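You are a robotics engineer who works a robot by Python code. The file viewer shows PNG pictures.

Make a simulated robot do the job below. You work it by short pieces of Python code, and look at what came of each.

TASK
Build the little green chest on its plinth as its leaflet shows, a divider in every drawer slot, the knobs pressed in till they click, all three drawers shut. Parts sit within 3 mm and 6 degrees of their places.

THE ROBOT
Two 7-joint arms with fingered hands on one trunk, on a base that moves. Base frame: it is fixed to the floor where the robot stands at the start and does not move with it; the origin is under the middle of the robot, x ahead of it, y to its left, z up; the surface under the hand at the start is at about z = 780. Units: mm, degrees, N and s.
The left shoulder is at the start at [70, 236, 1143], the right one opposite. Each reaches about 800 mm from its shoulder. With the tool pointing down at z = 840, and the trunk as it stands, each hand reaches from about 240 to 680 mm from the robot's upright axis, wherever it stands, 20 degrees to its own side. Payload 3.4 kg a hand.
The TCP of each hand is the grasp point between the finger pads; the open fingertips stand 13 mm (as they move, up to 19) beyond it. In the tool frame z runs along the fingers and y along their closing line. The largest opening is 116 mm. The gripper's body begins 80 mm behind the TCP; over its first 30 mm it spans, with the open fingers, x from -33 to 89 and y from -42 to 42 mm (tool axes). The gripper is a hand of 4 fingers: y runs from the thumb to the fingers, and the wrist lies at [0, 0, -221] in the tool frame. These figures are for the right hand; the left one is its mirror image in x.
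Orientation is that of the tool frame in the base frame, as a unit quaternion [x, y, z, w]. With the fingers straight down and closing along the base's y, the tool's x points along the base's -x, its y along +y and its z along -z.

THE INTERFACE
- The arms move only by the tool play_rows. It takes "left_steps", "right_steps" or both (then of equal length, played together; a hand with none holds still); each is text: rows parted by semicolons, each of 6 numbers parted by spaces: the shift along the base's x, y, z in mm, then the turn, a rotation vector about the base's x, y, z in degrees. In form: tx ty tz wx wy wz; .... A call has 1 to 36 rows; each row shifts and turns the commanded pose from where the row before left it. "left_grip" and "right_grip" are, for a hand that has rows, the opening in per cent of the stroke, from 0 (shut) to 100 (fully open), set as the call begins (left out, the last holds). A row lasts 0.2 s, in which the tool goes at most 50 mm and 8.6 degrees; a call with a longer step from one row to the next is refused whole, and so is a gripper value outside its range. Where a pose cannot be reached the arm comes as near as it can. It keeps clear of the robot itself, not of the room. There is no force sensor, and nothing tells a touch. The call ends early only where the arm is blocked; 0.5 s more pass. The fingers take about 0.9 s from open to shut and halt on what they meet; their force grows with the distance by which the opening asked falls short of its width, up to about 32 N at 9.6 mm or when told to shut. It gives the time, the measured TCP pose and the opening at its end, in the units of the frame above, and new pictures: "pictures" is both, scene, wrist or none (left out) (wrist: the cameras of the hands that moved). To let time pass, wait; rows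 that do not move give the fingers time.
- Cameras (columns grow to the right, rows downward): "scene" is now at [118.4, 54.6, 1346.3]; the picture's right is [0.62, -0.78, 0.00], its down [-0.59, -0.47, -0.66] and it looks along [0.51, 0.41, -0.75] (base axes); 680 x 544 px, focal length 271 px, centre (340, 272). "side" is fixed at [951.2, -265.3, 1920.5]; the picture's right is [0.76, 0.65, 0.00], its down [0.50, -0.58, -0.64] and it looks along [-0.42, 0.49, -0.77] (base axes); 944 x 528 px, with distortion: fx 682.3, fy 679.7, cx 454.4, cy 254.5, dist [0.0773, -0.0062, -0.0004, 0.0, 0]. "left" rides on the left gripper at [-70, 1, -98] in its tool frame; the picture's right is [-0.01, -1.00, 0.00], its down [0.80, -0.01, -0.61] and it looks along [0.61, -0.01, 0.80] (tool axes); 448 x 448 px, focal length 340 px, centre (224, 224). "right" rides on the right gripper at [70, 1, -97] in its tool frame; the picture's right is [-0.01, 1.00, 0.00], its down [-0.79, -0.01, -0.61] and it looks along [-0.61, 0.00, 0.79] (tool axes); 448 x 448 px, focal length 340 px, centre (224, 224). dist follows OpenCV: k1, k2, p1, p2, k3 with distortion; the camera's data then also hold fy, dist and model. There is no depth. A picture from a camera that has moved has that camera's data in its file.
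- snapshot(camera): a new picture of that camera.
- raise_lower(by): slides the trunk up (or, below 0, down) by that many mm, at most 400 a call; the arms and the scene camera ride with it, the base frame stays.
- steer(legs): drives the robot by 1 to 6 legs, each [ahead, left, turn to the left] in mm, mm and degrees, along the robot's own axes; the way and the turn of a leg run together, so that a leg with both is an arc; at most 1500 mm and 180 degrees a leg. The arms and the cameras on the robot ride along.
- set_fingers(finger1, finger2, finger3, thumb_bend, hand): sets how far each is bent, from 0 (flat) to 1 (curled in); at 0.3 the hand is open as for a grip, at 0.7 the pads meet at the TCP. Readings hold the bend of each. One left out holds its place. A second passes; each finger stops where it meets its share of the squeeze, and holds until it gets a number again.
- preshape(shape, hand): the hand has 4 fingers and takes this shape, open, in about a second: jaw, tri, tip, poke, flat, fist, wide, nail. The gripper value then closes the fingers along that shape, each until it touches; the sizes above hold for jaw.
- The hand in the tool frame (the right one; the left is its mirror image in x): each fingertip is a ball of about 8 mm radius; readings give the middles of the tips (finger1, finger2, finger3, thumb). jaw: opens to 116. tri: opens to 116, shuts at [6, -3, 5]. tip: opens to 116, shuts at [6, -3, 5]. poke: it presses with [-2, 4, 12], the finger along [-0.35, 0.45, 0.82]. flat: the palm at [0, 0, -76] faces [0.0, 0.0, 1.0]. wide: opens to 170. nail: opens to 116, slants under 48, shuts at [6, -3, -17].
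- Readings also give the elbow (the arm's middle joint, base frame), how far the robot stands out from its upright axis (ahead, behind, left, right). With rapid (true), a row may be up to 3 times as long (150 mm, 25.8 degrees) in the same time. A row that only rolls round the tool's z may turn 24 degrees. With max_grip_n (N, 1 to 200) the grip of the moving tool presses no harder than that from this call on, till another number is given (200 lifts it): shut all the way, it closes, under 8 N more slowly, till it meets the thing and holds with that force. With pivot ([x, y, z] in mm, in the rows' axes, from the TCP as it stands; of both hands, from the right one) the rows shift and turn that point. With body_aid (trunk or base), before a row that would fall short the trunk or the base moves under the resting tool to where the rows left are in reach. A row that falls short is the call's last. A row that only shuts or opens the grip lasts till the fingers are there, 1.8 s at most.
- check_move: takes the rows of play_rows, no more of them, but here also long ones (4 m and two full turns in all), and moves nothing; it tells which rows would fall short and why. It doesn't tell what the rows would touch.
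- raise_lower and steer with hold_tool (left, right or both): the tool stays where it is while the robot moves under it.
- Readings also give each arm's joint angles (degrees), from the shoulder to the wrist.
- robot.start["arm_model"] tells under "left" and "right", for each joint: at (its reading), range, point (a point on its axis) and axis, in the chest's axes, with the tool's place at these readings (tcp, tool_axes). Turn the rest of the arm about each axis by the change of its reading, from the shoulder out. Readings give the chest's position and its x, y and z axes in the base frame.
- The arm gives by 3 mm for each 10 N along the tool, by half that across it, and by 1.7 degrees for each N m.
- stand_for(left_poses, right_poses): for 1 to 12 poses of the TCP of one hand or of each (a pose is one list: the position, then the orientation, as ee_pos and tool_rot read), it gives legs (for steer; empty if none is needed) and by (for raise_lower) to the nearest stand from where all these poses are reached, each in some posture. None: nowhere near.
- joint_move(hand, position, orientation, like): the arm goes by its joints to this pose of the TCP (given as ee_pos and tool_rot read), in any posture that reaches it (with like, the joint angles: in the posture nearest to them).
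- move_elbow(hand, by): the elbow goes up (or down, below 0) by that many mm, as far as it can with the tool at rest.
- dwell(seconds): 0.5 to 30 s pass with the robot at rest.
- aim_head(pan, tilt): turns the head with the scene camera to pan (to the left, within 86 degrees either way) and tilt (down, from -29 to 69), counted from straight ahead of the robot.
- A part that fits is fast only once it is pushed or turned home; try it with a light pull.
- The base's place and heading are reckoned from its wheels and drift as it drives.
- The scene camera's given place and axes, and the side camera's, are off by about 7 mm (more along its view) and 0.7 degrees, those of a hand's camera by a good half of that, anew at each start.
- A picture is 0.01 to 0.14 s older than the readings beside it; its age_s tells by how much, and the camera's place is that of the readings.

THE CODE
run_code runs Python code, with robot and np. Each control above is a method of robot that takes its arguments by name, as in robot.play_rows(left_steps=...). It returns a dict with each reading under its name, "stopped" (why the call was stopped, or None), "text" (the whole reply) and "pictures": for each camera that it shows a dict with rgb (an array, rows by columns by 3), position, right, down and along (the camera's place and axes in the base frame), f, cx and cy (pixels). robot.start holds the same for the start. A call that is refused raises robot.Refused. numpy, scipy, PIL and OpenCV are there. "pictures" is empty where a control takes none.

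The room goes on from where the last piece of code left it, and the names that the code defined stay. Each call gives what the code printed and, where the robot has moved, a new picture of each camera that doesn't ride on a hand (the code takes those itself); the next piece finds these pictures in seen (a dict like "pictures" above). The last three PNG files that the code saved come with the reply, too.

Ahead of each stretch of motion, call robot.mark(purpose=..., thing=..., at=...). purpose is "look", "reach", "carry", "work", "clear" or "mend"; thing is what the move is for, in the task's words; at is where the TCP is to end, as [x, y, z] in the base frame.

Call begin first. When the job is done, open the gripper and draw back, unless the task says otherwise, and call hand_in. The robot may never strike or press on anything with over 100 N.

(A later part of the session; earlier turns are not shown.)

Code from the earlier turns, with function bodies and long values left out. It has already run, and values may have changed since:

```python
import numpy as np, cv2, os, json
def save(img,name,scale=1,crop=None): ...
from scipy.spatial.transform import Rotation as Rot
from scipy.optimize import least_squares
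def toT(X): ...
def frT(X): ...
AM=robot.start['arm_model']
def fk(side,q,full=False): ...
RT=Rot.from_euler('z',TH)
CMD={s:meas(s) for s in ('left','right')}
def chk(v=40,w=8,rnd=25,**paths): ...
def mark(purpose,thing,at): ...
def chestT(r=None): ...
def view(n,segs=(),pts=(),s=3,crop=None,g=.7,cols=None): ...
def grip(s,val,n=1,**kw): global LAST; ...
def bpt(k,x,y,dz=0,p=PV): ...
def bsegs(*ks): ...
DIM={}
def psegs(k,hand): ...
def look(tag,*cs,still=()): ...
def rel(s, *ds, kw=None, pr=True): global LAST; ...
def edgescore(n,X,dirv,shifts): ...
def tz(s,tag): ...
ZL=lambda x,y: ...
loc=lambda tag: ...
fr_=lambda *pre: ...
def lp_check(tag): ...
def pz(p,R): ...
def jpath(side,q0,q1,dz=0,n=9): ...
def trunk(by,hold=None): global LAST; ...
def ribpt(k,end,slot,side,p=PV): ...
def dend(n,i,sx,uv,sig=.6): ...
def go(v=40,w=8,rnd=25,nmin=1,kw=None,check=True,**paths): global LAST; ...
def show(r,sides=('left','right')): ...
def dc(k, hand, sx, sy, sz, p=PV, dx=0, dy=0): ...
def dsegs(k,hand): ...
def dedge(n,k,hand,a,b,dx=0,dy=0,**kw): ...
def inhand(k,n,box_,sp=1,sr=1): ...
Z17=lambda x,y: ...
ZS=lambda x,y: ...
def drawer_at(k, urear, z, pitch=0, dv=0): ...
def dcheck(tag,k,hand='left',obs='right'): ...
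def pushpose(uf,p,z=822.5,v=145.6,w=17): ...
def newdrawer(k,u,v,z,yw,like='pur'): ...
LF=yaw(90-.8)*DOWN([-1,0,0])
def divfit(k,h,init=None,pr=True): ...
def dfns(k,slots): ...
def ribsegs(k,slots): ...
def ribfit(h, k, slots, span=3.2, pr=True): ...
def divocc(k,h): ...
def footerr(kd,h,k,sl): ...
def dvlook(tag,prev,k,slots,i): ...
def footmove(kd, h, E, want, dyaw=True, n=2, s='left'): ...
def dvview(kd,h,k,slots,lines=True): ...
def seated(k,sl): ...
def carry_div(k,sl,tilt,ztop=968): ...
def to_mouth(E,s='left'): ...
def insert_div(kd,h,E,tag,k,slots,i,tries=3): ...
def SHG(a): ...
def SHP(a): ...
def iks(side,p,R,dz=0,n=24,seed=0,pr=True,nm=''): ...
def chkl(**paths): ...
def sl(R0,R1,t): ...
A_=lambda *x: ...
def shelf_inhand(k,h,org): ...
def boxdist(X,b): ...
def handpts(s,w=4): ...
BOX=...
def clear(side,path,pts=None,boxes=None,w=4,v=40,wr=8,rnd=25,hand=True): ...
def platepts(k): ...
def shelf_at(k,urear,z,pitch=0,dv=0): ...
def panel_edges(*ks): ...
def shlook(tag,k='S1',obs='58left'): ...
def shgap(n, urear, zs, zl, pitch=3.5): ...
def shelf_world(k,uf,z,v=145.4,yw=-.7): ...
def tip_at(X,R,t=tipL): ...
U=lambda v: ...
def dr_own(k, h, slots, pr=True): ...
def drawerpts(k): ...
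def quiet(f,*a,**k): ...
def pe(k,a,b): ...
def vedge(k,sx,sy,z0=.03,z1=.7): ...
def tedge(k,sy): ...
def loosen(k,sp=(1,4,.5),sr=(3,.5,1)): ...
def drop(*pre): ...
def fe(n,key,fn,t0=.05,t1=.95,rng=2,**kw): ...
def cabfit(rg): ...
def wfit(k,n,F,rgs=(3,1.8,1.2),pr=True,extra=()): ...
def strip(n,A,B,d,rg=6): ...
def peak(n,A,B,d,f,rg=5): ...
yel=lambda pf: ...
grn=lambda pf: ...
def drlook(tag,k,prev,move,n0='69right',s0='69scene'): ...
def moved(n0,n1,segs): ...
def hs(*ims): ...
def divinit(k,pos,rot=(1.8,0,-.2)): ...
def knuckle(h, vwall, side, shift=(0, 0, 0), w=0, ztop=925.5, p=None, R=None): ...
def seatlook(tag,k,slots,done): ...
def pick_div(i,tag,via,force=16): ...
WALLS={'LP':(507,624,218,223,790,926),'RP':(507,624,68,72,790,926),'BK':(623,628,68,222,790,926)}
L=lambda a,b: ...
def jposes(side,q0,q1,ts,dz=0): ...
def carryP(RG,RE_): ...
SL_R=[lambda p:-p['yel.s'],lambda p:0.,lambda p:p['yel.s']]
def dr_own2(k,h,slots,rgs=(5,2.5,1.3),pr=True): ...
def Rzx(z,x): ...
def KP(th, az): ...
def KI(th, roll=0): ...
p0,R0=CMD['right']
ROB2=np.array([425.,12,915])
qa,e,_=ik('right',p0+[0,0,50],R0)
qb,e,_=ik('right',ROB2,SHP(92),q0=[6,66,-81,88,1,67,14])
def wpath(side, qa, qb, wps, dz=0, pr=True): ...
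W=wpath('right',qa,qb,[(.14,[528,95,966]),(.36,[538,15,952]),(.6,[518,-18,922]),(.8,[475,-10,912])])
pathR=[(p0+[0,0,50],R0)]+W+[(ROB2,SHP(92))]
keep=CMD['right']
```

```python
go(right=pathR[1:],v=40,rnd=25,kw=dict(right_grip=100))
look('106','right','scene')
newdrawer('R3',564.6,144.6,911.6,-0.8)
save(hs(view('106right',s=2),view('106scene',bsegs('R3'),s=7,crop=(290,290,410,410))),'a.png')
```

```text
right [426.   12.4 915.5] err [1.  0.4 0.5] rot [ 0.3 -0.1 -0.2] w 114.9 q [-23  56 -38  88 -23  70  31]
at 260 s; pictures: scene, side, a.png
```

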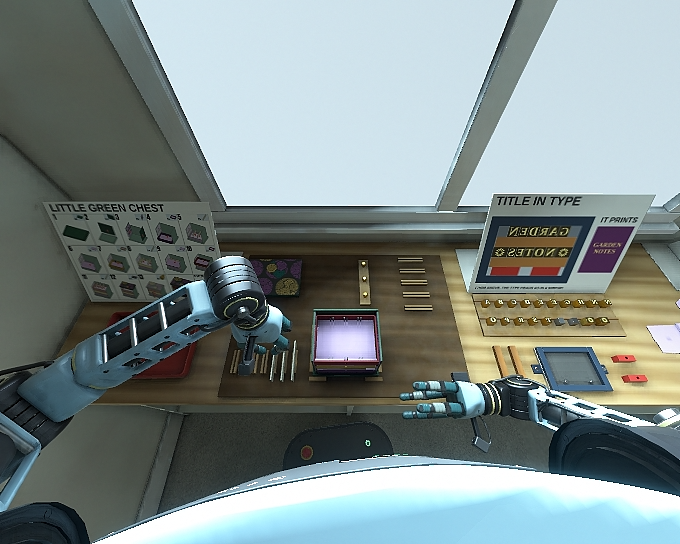

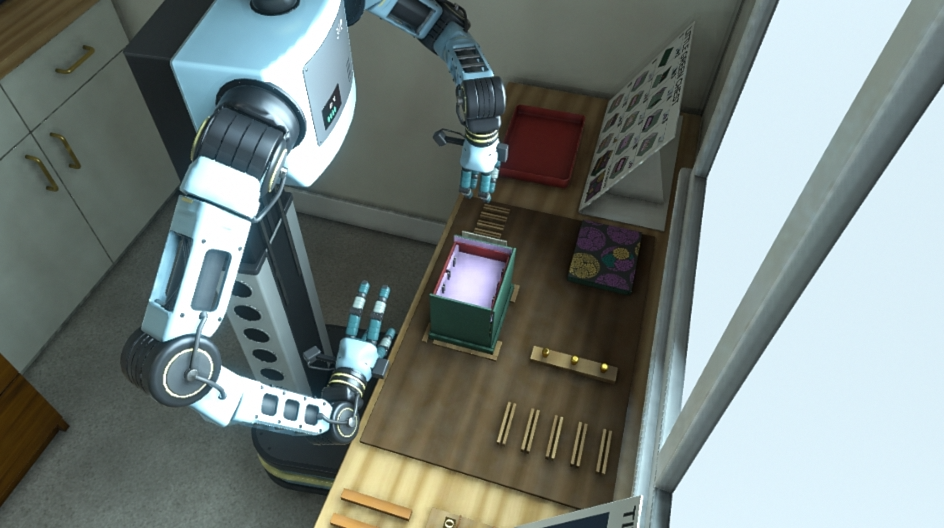

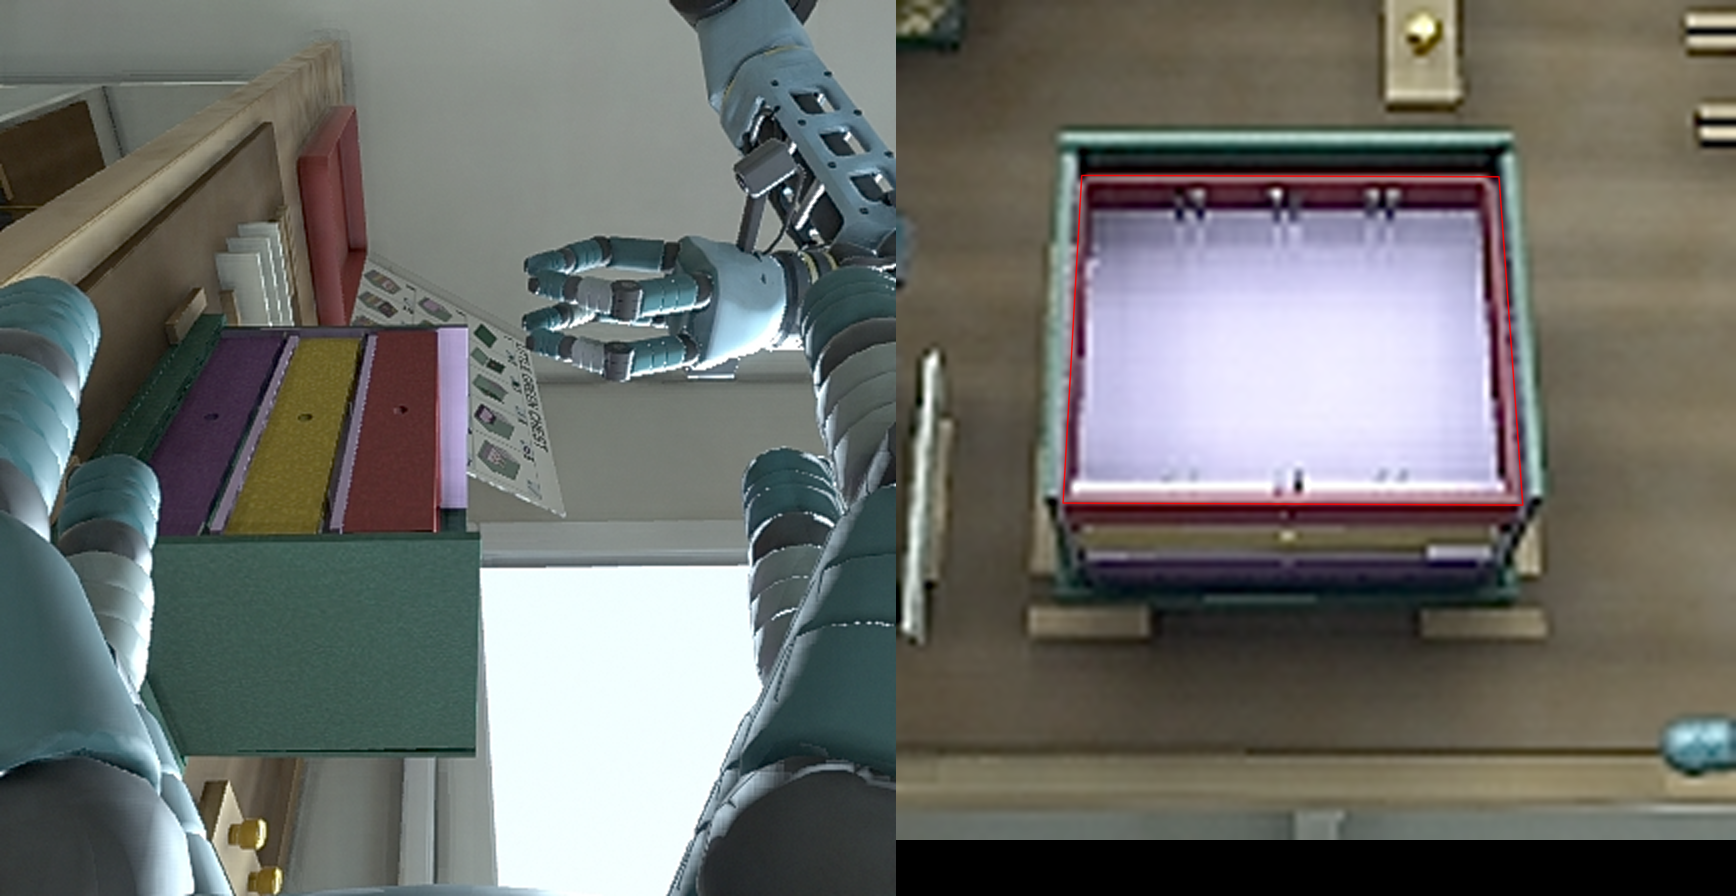

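```python
kd=pick_div(5,'107',[])
save(hs(view('107left',bsegs('d5','d6','d7'),s=2),view('107gleft',psegs(kd,'107gleft') if kd in DIM else [],s=2)),'a.png')
```

```text
left [541.6 332.3 836.6] err [-0.8 -0.1  2.6] rot [ 0.1 -0.1 -0.5] w 10.9 q [  26   38  -67  104 -142   81  142] 
to go [  1.07  -0.51 -26.42] lean 0.2 9 [-0.32 -0.07 -0.13]
left [542.8 330.8 808.9] err [ 0.4 -1.7 -1.1] rot [-0.  -0.3  0. ] w 10.9 q [  25   36  -68   98 -143   77  140] 
left [543.3 331.5 809.4] err [ 0.9 -1.  -0.6] rot [-0.  -0.1  0. ] w 1.6 q [  25   36  -68   98 -143   77  140] 
[[-19.4, 6.1, 3.5], [18.8, 5.9, 3.3], [19.4, -6.5, 4.3], [-18.6, -7.1, 3.6]]
dv107g pos [-0.99  0.17 -3.07] rot [ 3.03 -0.31 -0.51] [('ca', 0.6), ('cb', 0.0), ('t-1a', 0.9), ('t-1b', 0.2), ('t1a', 0.3), ('t1b', 0.3), ('rear', 0.5), ('ftop', 0.6), ('fbot', 0.5), ('fs-1', 4.1), ('fs1', 0.6)]
at 265 s; pictures: scene, side, a.png
```

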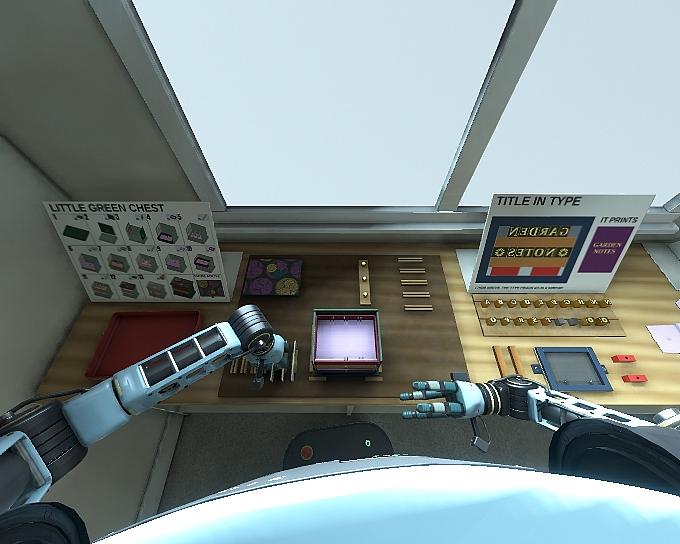

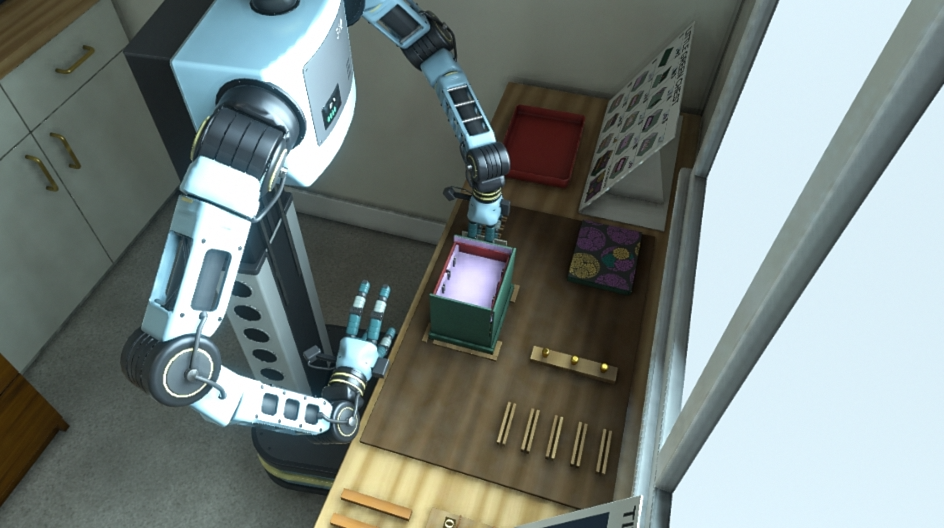

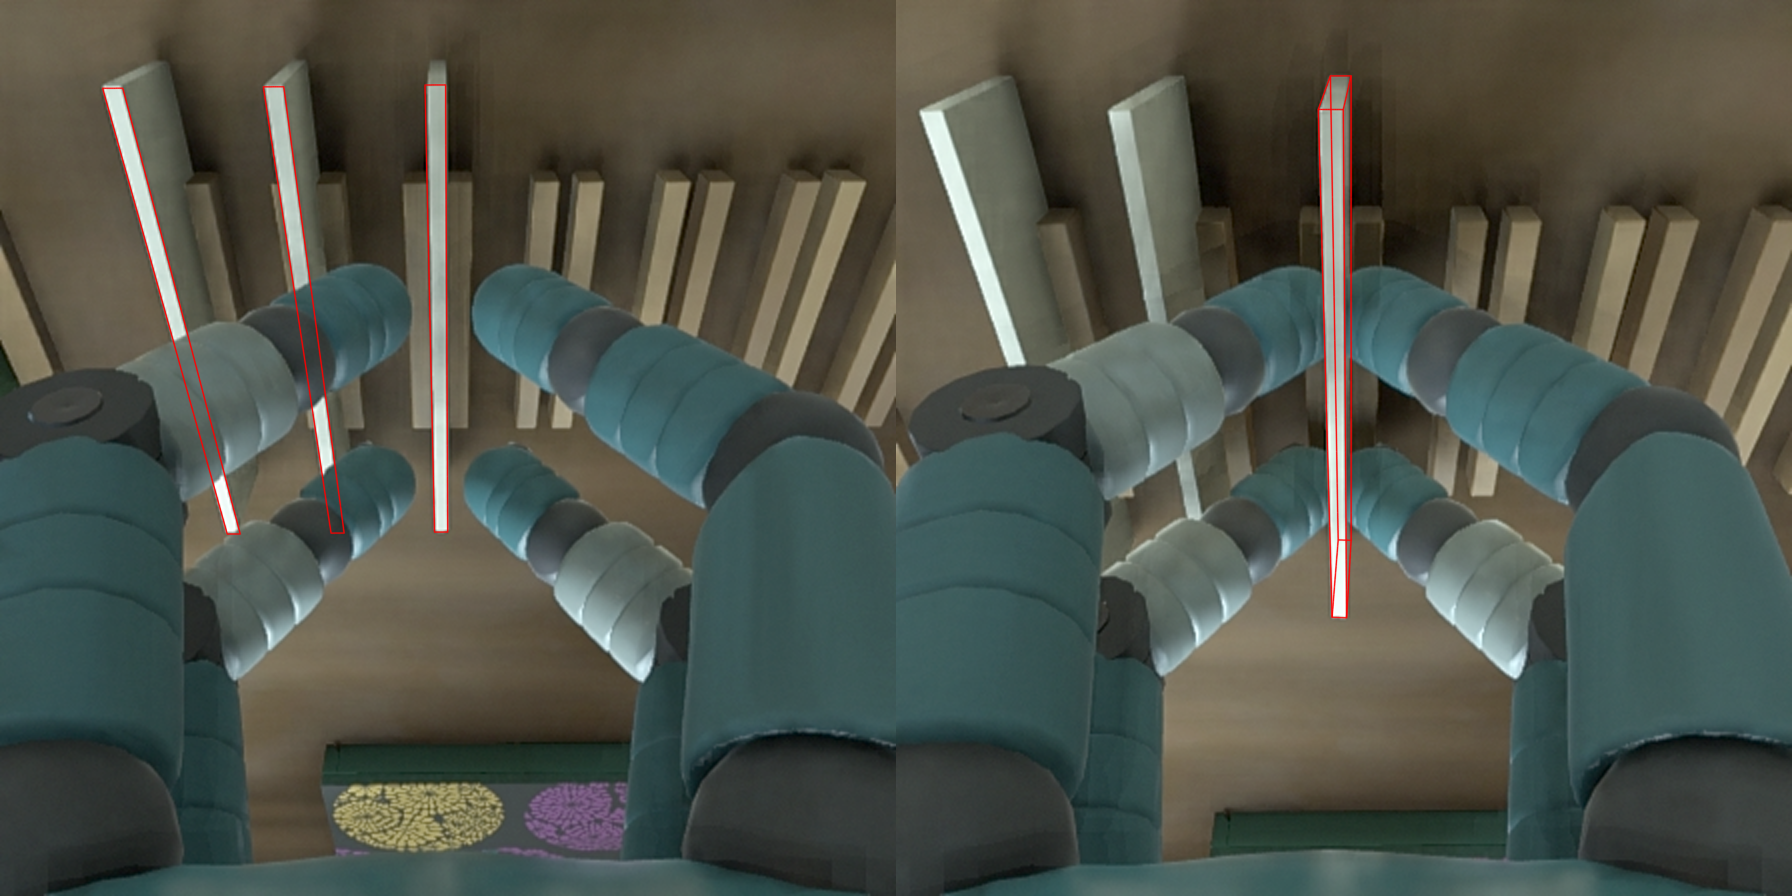

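```python
carry_div('R3',SL_R[0],-2.3)
kd,h,E=dvlook('108',kd,'R3',SL_R,0)
save(hs(view(h,ribsegs('R3',SL_R)+psegs(kd,h)+bsegs('R3'),s=2),view(h,s=2)),'a.png');save(dvview(kd,h,'R3',SL_R),'b.png')
```

```text
left [543.5 329.3 821.5] err [-0.2 -1.8 -1.6] rot [ 0.1 -0.2  0.1] w 1.6 q [  25   36  -68  101 -143   79  141] 
left [564.3 111.2 939.7] err [-0.9 -0.2 -0.8] rot [ 0.3 -0.3  0.1] w 1.5 q [  39    1  -72   90 -141   98  158] 
R3 [564.42 145.55  -0.76 910.63] 13 edges rms 0.72
foot front [-2.55 -0.04 16.32] rear [-2.56  1.37 15.55] lean 0.6 slip z -3.5
at 269 s; pictures: scene, side, a.png, b.png
```

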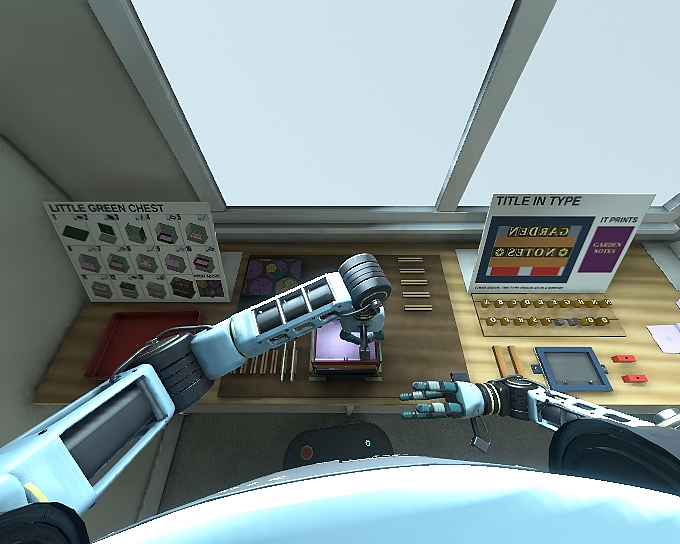

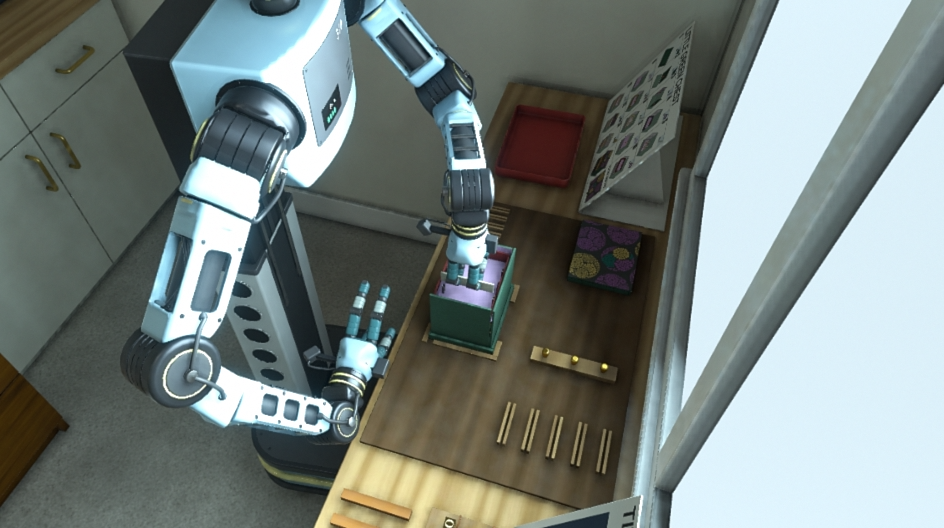

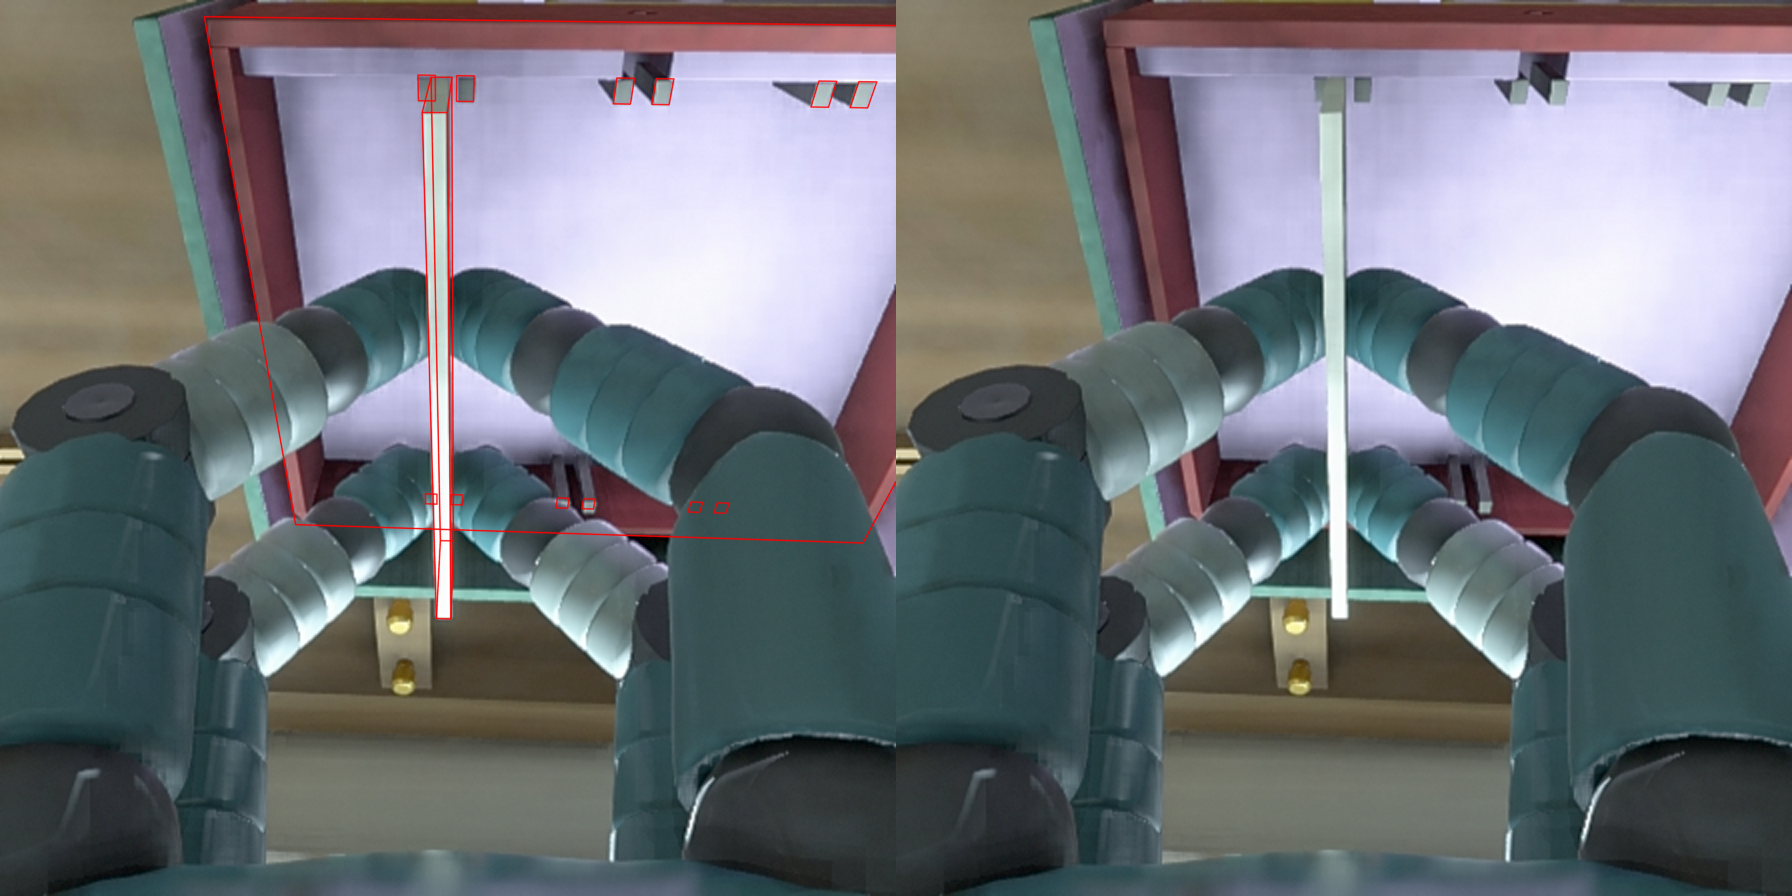

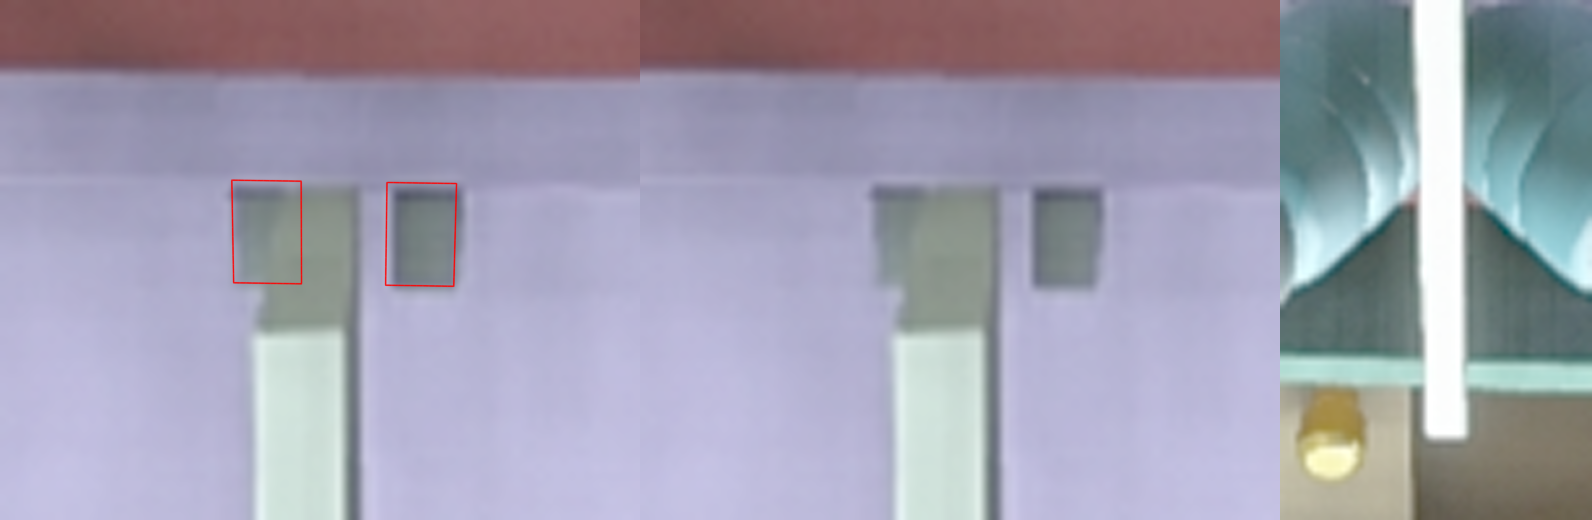

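```python
to_mouth(E+[.6,0,0])
kd,h,E=dvlook('109',kd,'R3',SL_R,0)
save(hs(view(h,ribsegs('R3',SL_R)+psegs(kd,h)+bsegs('R3'),s=2),view(h,s=2)),'a.png');save(dvview(kd,h,'R3',SL_R),'b.png')
```

```text
left [566.8 110.5 926.6] err [-1.3 -1.1 -0.8] rot [ 0.4  0.1 -0.3] w 1.5 q [  39    1  -73   88 -141   96  157] 
R3 [564.45 146.07  -0.68 910.73] 11 edges rms 0.63
foot front [-1.09 -1.01  3.71] rear [-1.09 -1.27  2.7 ] lean 0.4 slip z -3.5
at 271 s; pictures: scene, side, a.png, b.png
```

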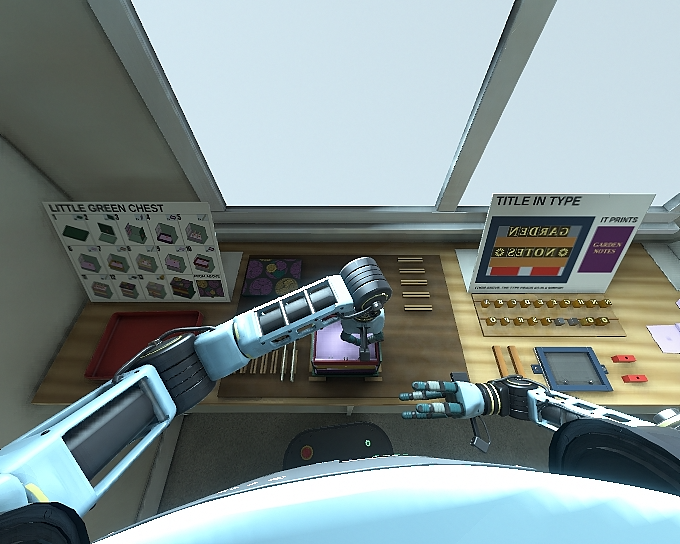

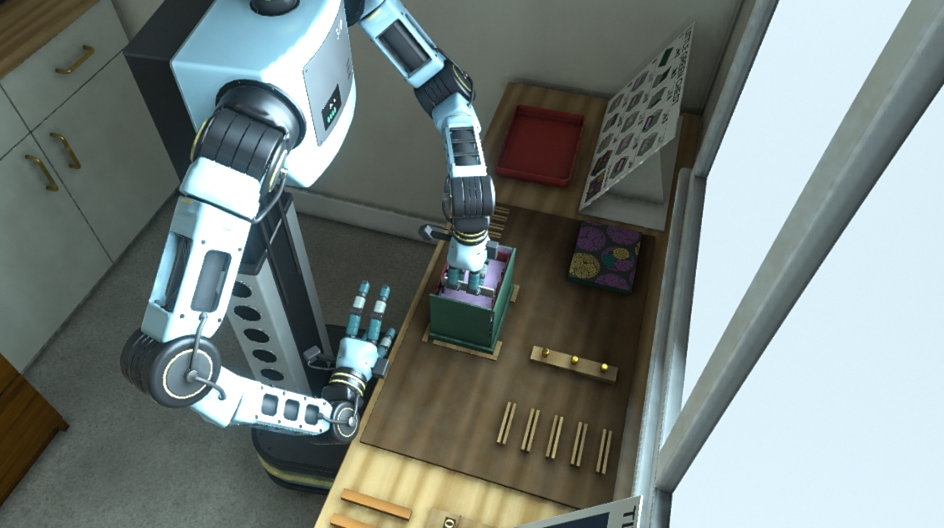

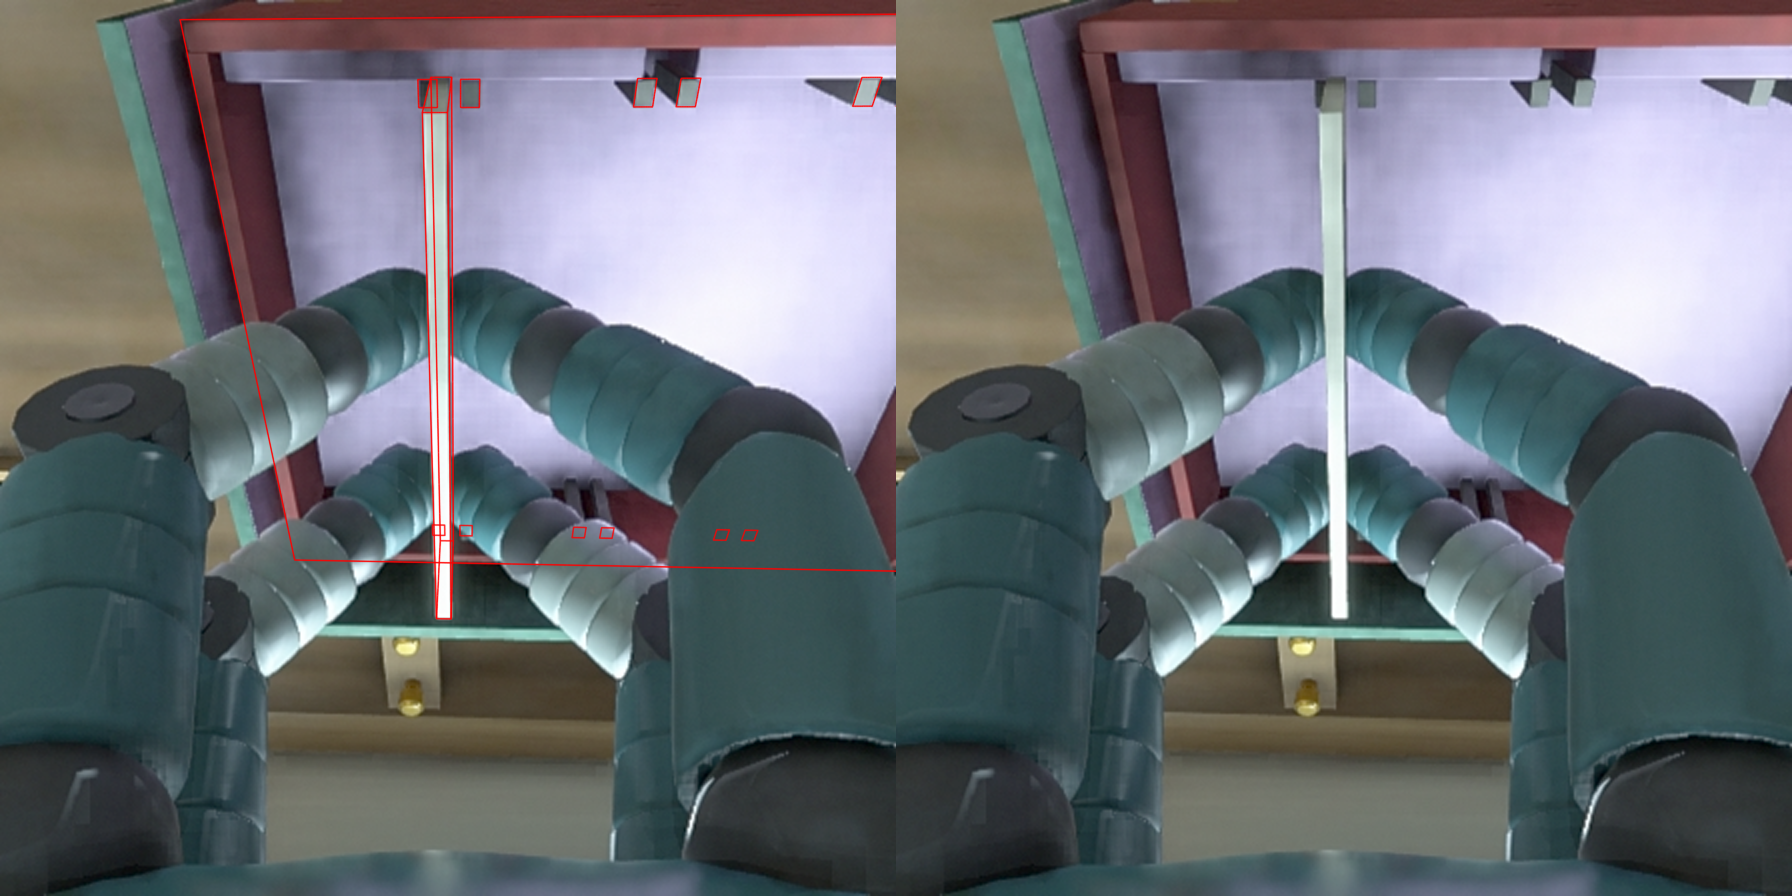

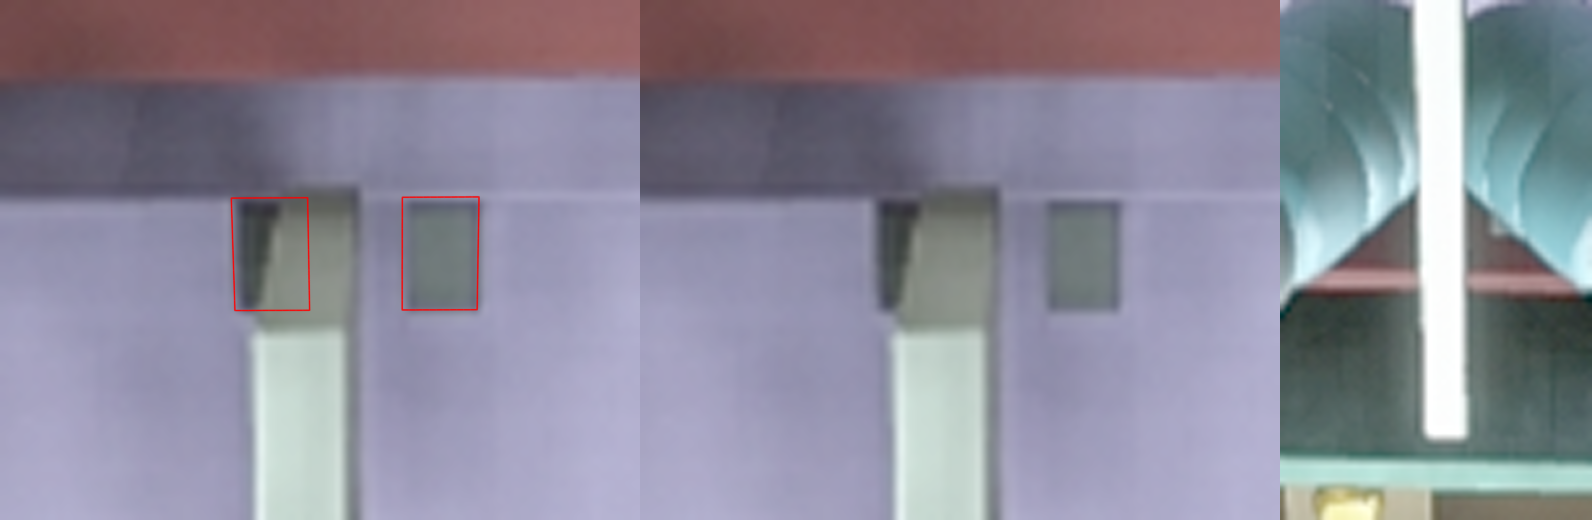

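```python
rel('left',(.6,.55,0),(.4,.35,0))
kd,h,E=dvlook('110',kd,'R3',SL_R,0)
save(dvview(kd,h,'R3',SL_R),'b.png')
```

```text
left [567.6 110.8 927.2] err [-0.7 -0.9  0.2] rot [ 0.1 -0.  -0.1] w 1.5 q [  39    1  -73   88 -141   96  157] 
R3 [565.37 145.95  -0.64 910.41] 12 edges rms 0.81
foot front [-0.83 -0.15  4.02] rear [-0.83 -0.53  3.08] lean 0.5 slip z -3.5
at 271 s; pictures: scene, side, b.png
```

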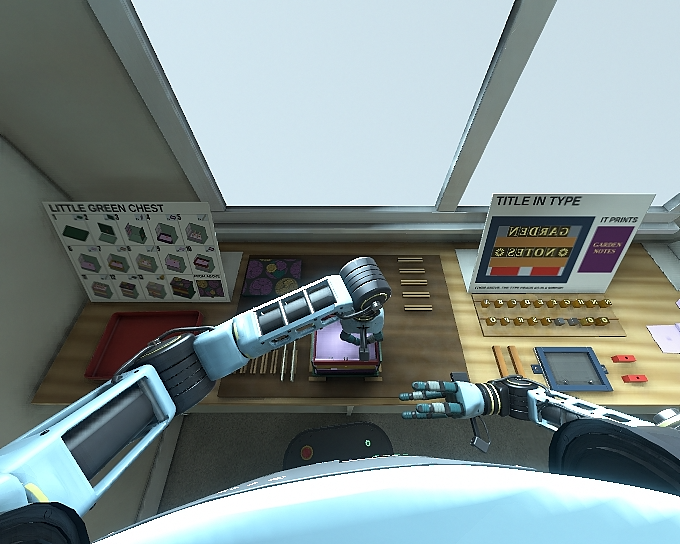

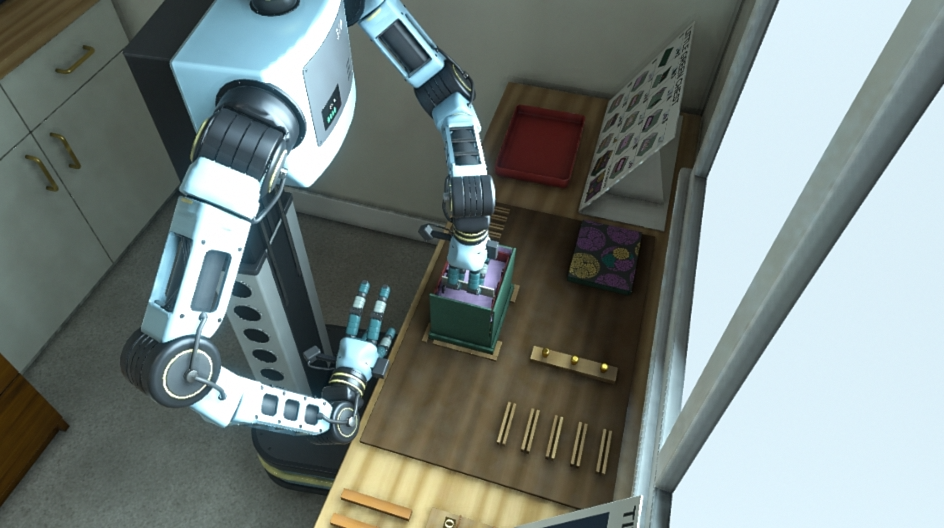

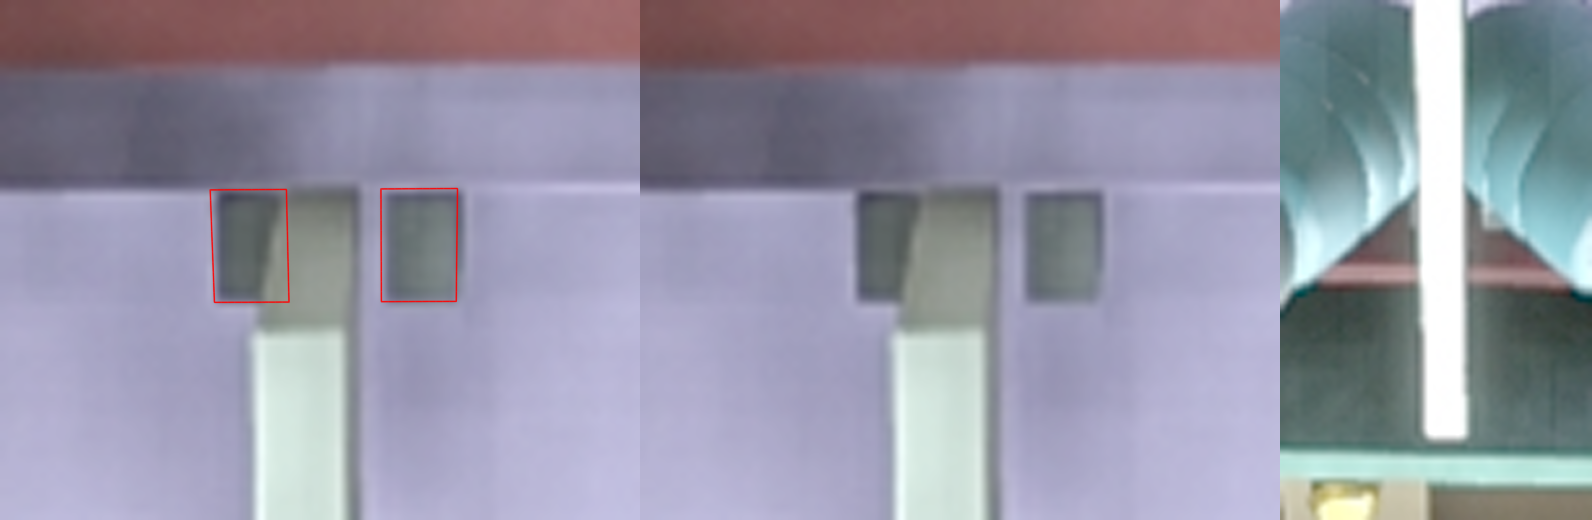

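```python
rel('left',(.6,.6,-.3),(.1,0,-2),(0,0,-2.5),(0,0,-2.5))
kd,h,E=dvlook('111',kd,'R3',SL_R,0)
save(dvview(kd,h,'R3',SL_R),'b.png')
```

```text
left [570.4 112.5 919.7] err [ 1.3  0.4 -0.1] rot [ 0.2 -0.  -0.1] w 1.5 q [  39    1  -73   87 -142   95  156] 
R3 [565.66 147.21  -0.54 910.45] 10 edges rms 0.94
foot front [ 0.7   0.51 -3.69] rear [ 0.7  -0.15 -4.48] lean 0.9 slip z -3.4
at 273 s; pictures: scene, side, b.png
```

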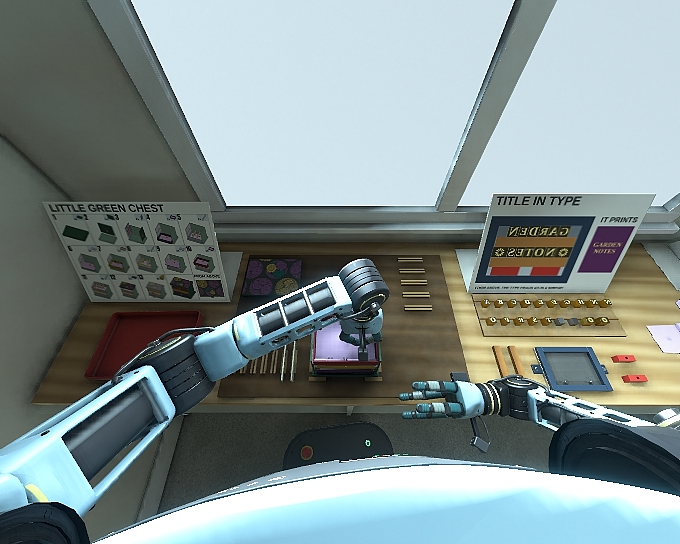

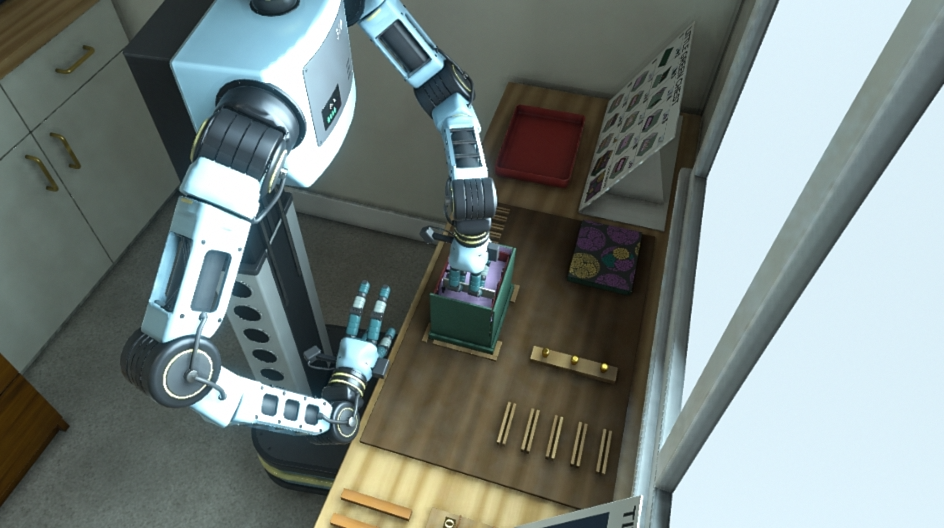

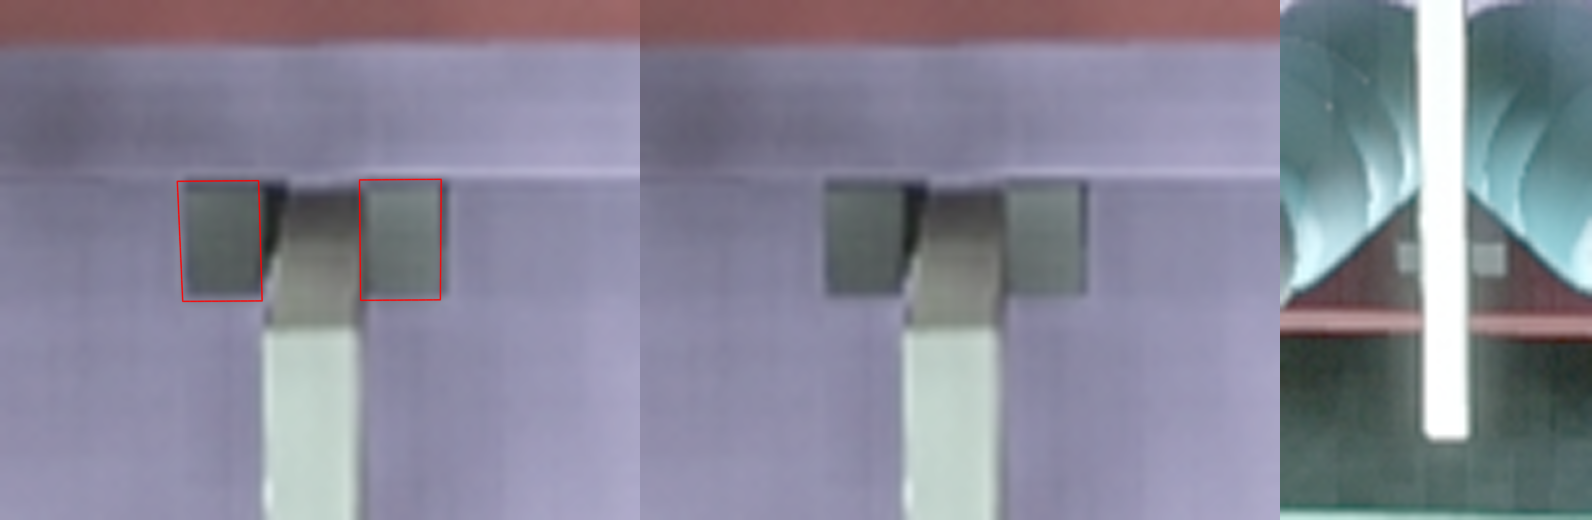

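```python
mark('clear','divider',CMD['left'][0]+[0,0,35])
grip('left',8.5,n=5)
h=seatlook('112','R3',SL_R,[0])
```

```text
left [570.2 112.6 919.9] err [-0.1 -0.7  0.3] rot [ 0.2 -0.1 -0.1] w 11.0 q [  39    1  -73   87 -142   95  156] 
[[-18.8, 11.7, 4.1], [19.3, 13.4, 3.3], [18.8, -13.3, 3.6], [-18.6, -13.2, 3.7]]
R3 [565.66 146.16  -0.68 910.53] 12 edges rms 1.41
at 274 s; pictures: scene, side, a.png
```

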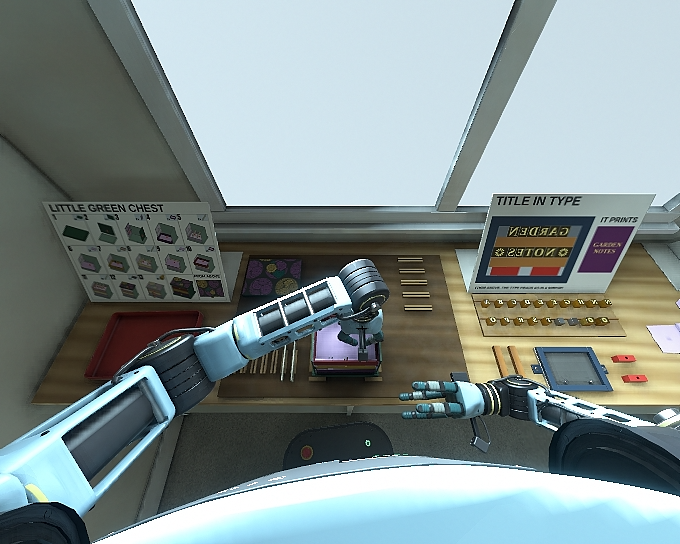

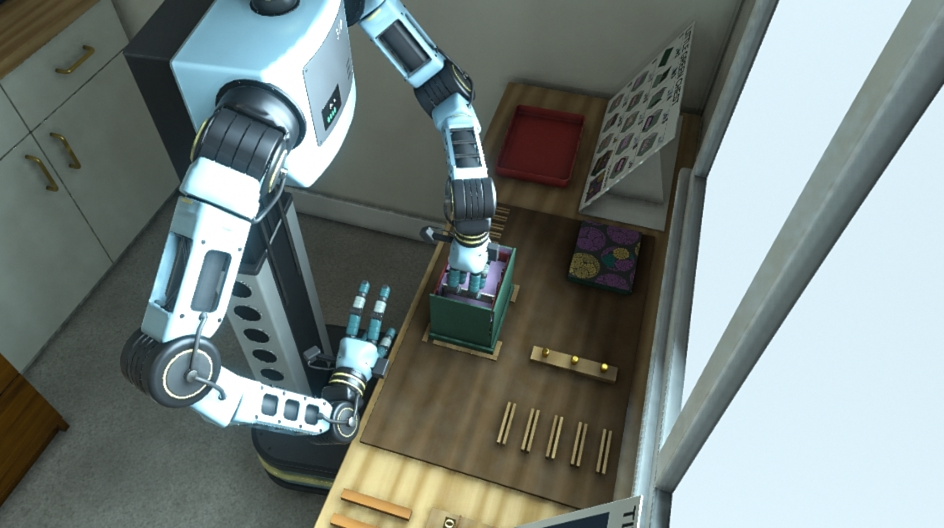

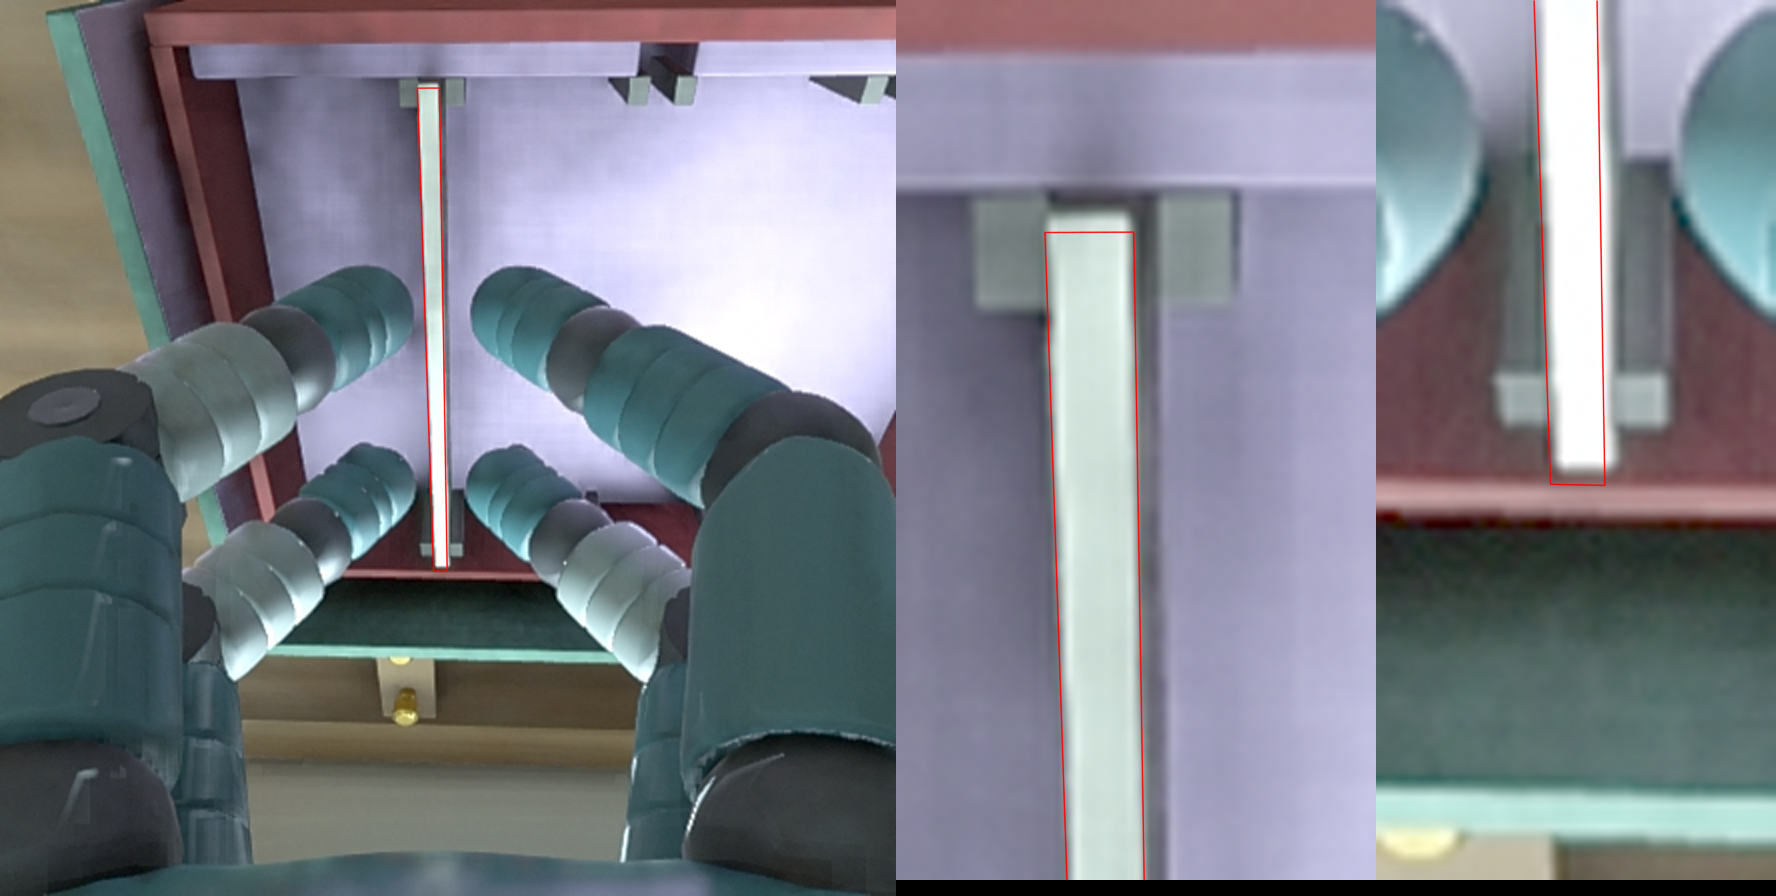

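```python
p,R=CMD['left'];via=[(p+[0,0,40],R),(np.array([550,285,962.]),LF)]
G=bpt('d6',0,0,-1.0)
keep=CMD['left'];CMD['left']=via[0];clear('left',via[1:]+[(G+[0,0,70],LF),(G,LF)],w=11,boxes=WALLS,rnd=30);CMD['left']=keep
kd=pick_div(6,'113',via)
save(hs(view('113left',bsegs('d6','d7'),s=2),view('113gleft',psegs(kd,'113gleft'),s=2)),'a.png')
```

```text
10 rows {'LP': [(22, 3.3)], 'RP': [(33, 0.0)], 'BK': [(36, 0.0)]}
left [541.6 305.3 834.4] err [-0.7 -1.1  0.4] rot [-0.  -0.2 -0.2] w 11.0 q [  27   34  -69  102 -143   82  144] 
to go [ -0.25  -1.62 -23.5 ] lean 0.3 5 [ 0.05  2.37 -0.66]
left [540.6 303.2 811.4] err [-1.7 -3.3  1.4] rot [-0.1  0.1 -0.1] w 9.3 q [  26   32  -70   97 -144   78  143] 
left [540.6 303.  808.8] err [-1.7 -3.5 -1.2] rot [ 0.1  0.1 -0.1] w 3.0 q [  26   32  -70   97 -144   78  144] 
[[-19.5, 5.2, 4.6], [19.1, 5.5, 4.7], [18.8, -8.0, 4.0], [-18.8, -8.0, 3.6]]
dv113g pos [ 0.94 -0.46 -1.79] rot [ 6.32 -0.34 -0.17] [('ca', 0.0), ('cb', 0.0), ('t-1a', 0.5), ('t-1b', 0.1), ('t1a', 0.3), ('t1b', 0.1), ('rear', 0.3), ('ftop', 3.3), ('fbot', 0.7), ('fs-1', 0.3), ('fs1', 0.6)]
at 281 s; pictures: scene, side, a.png
```

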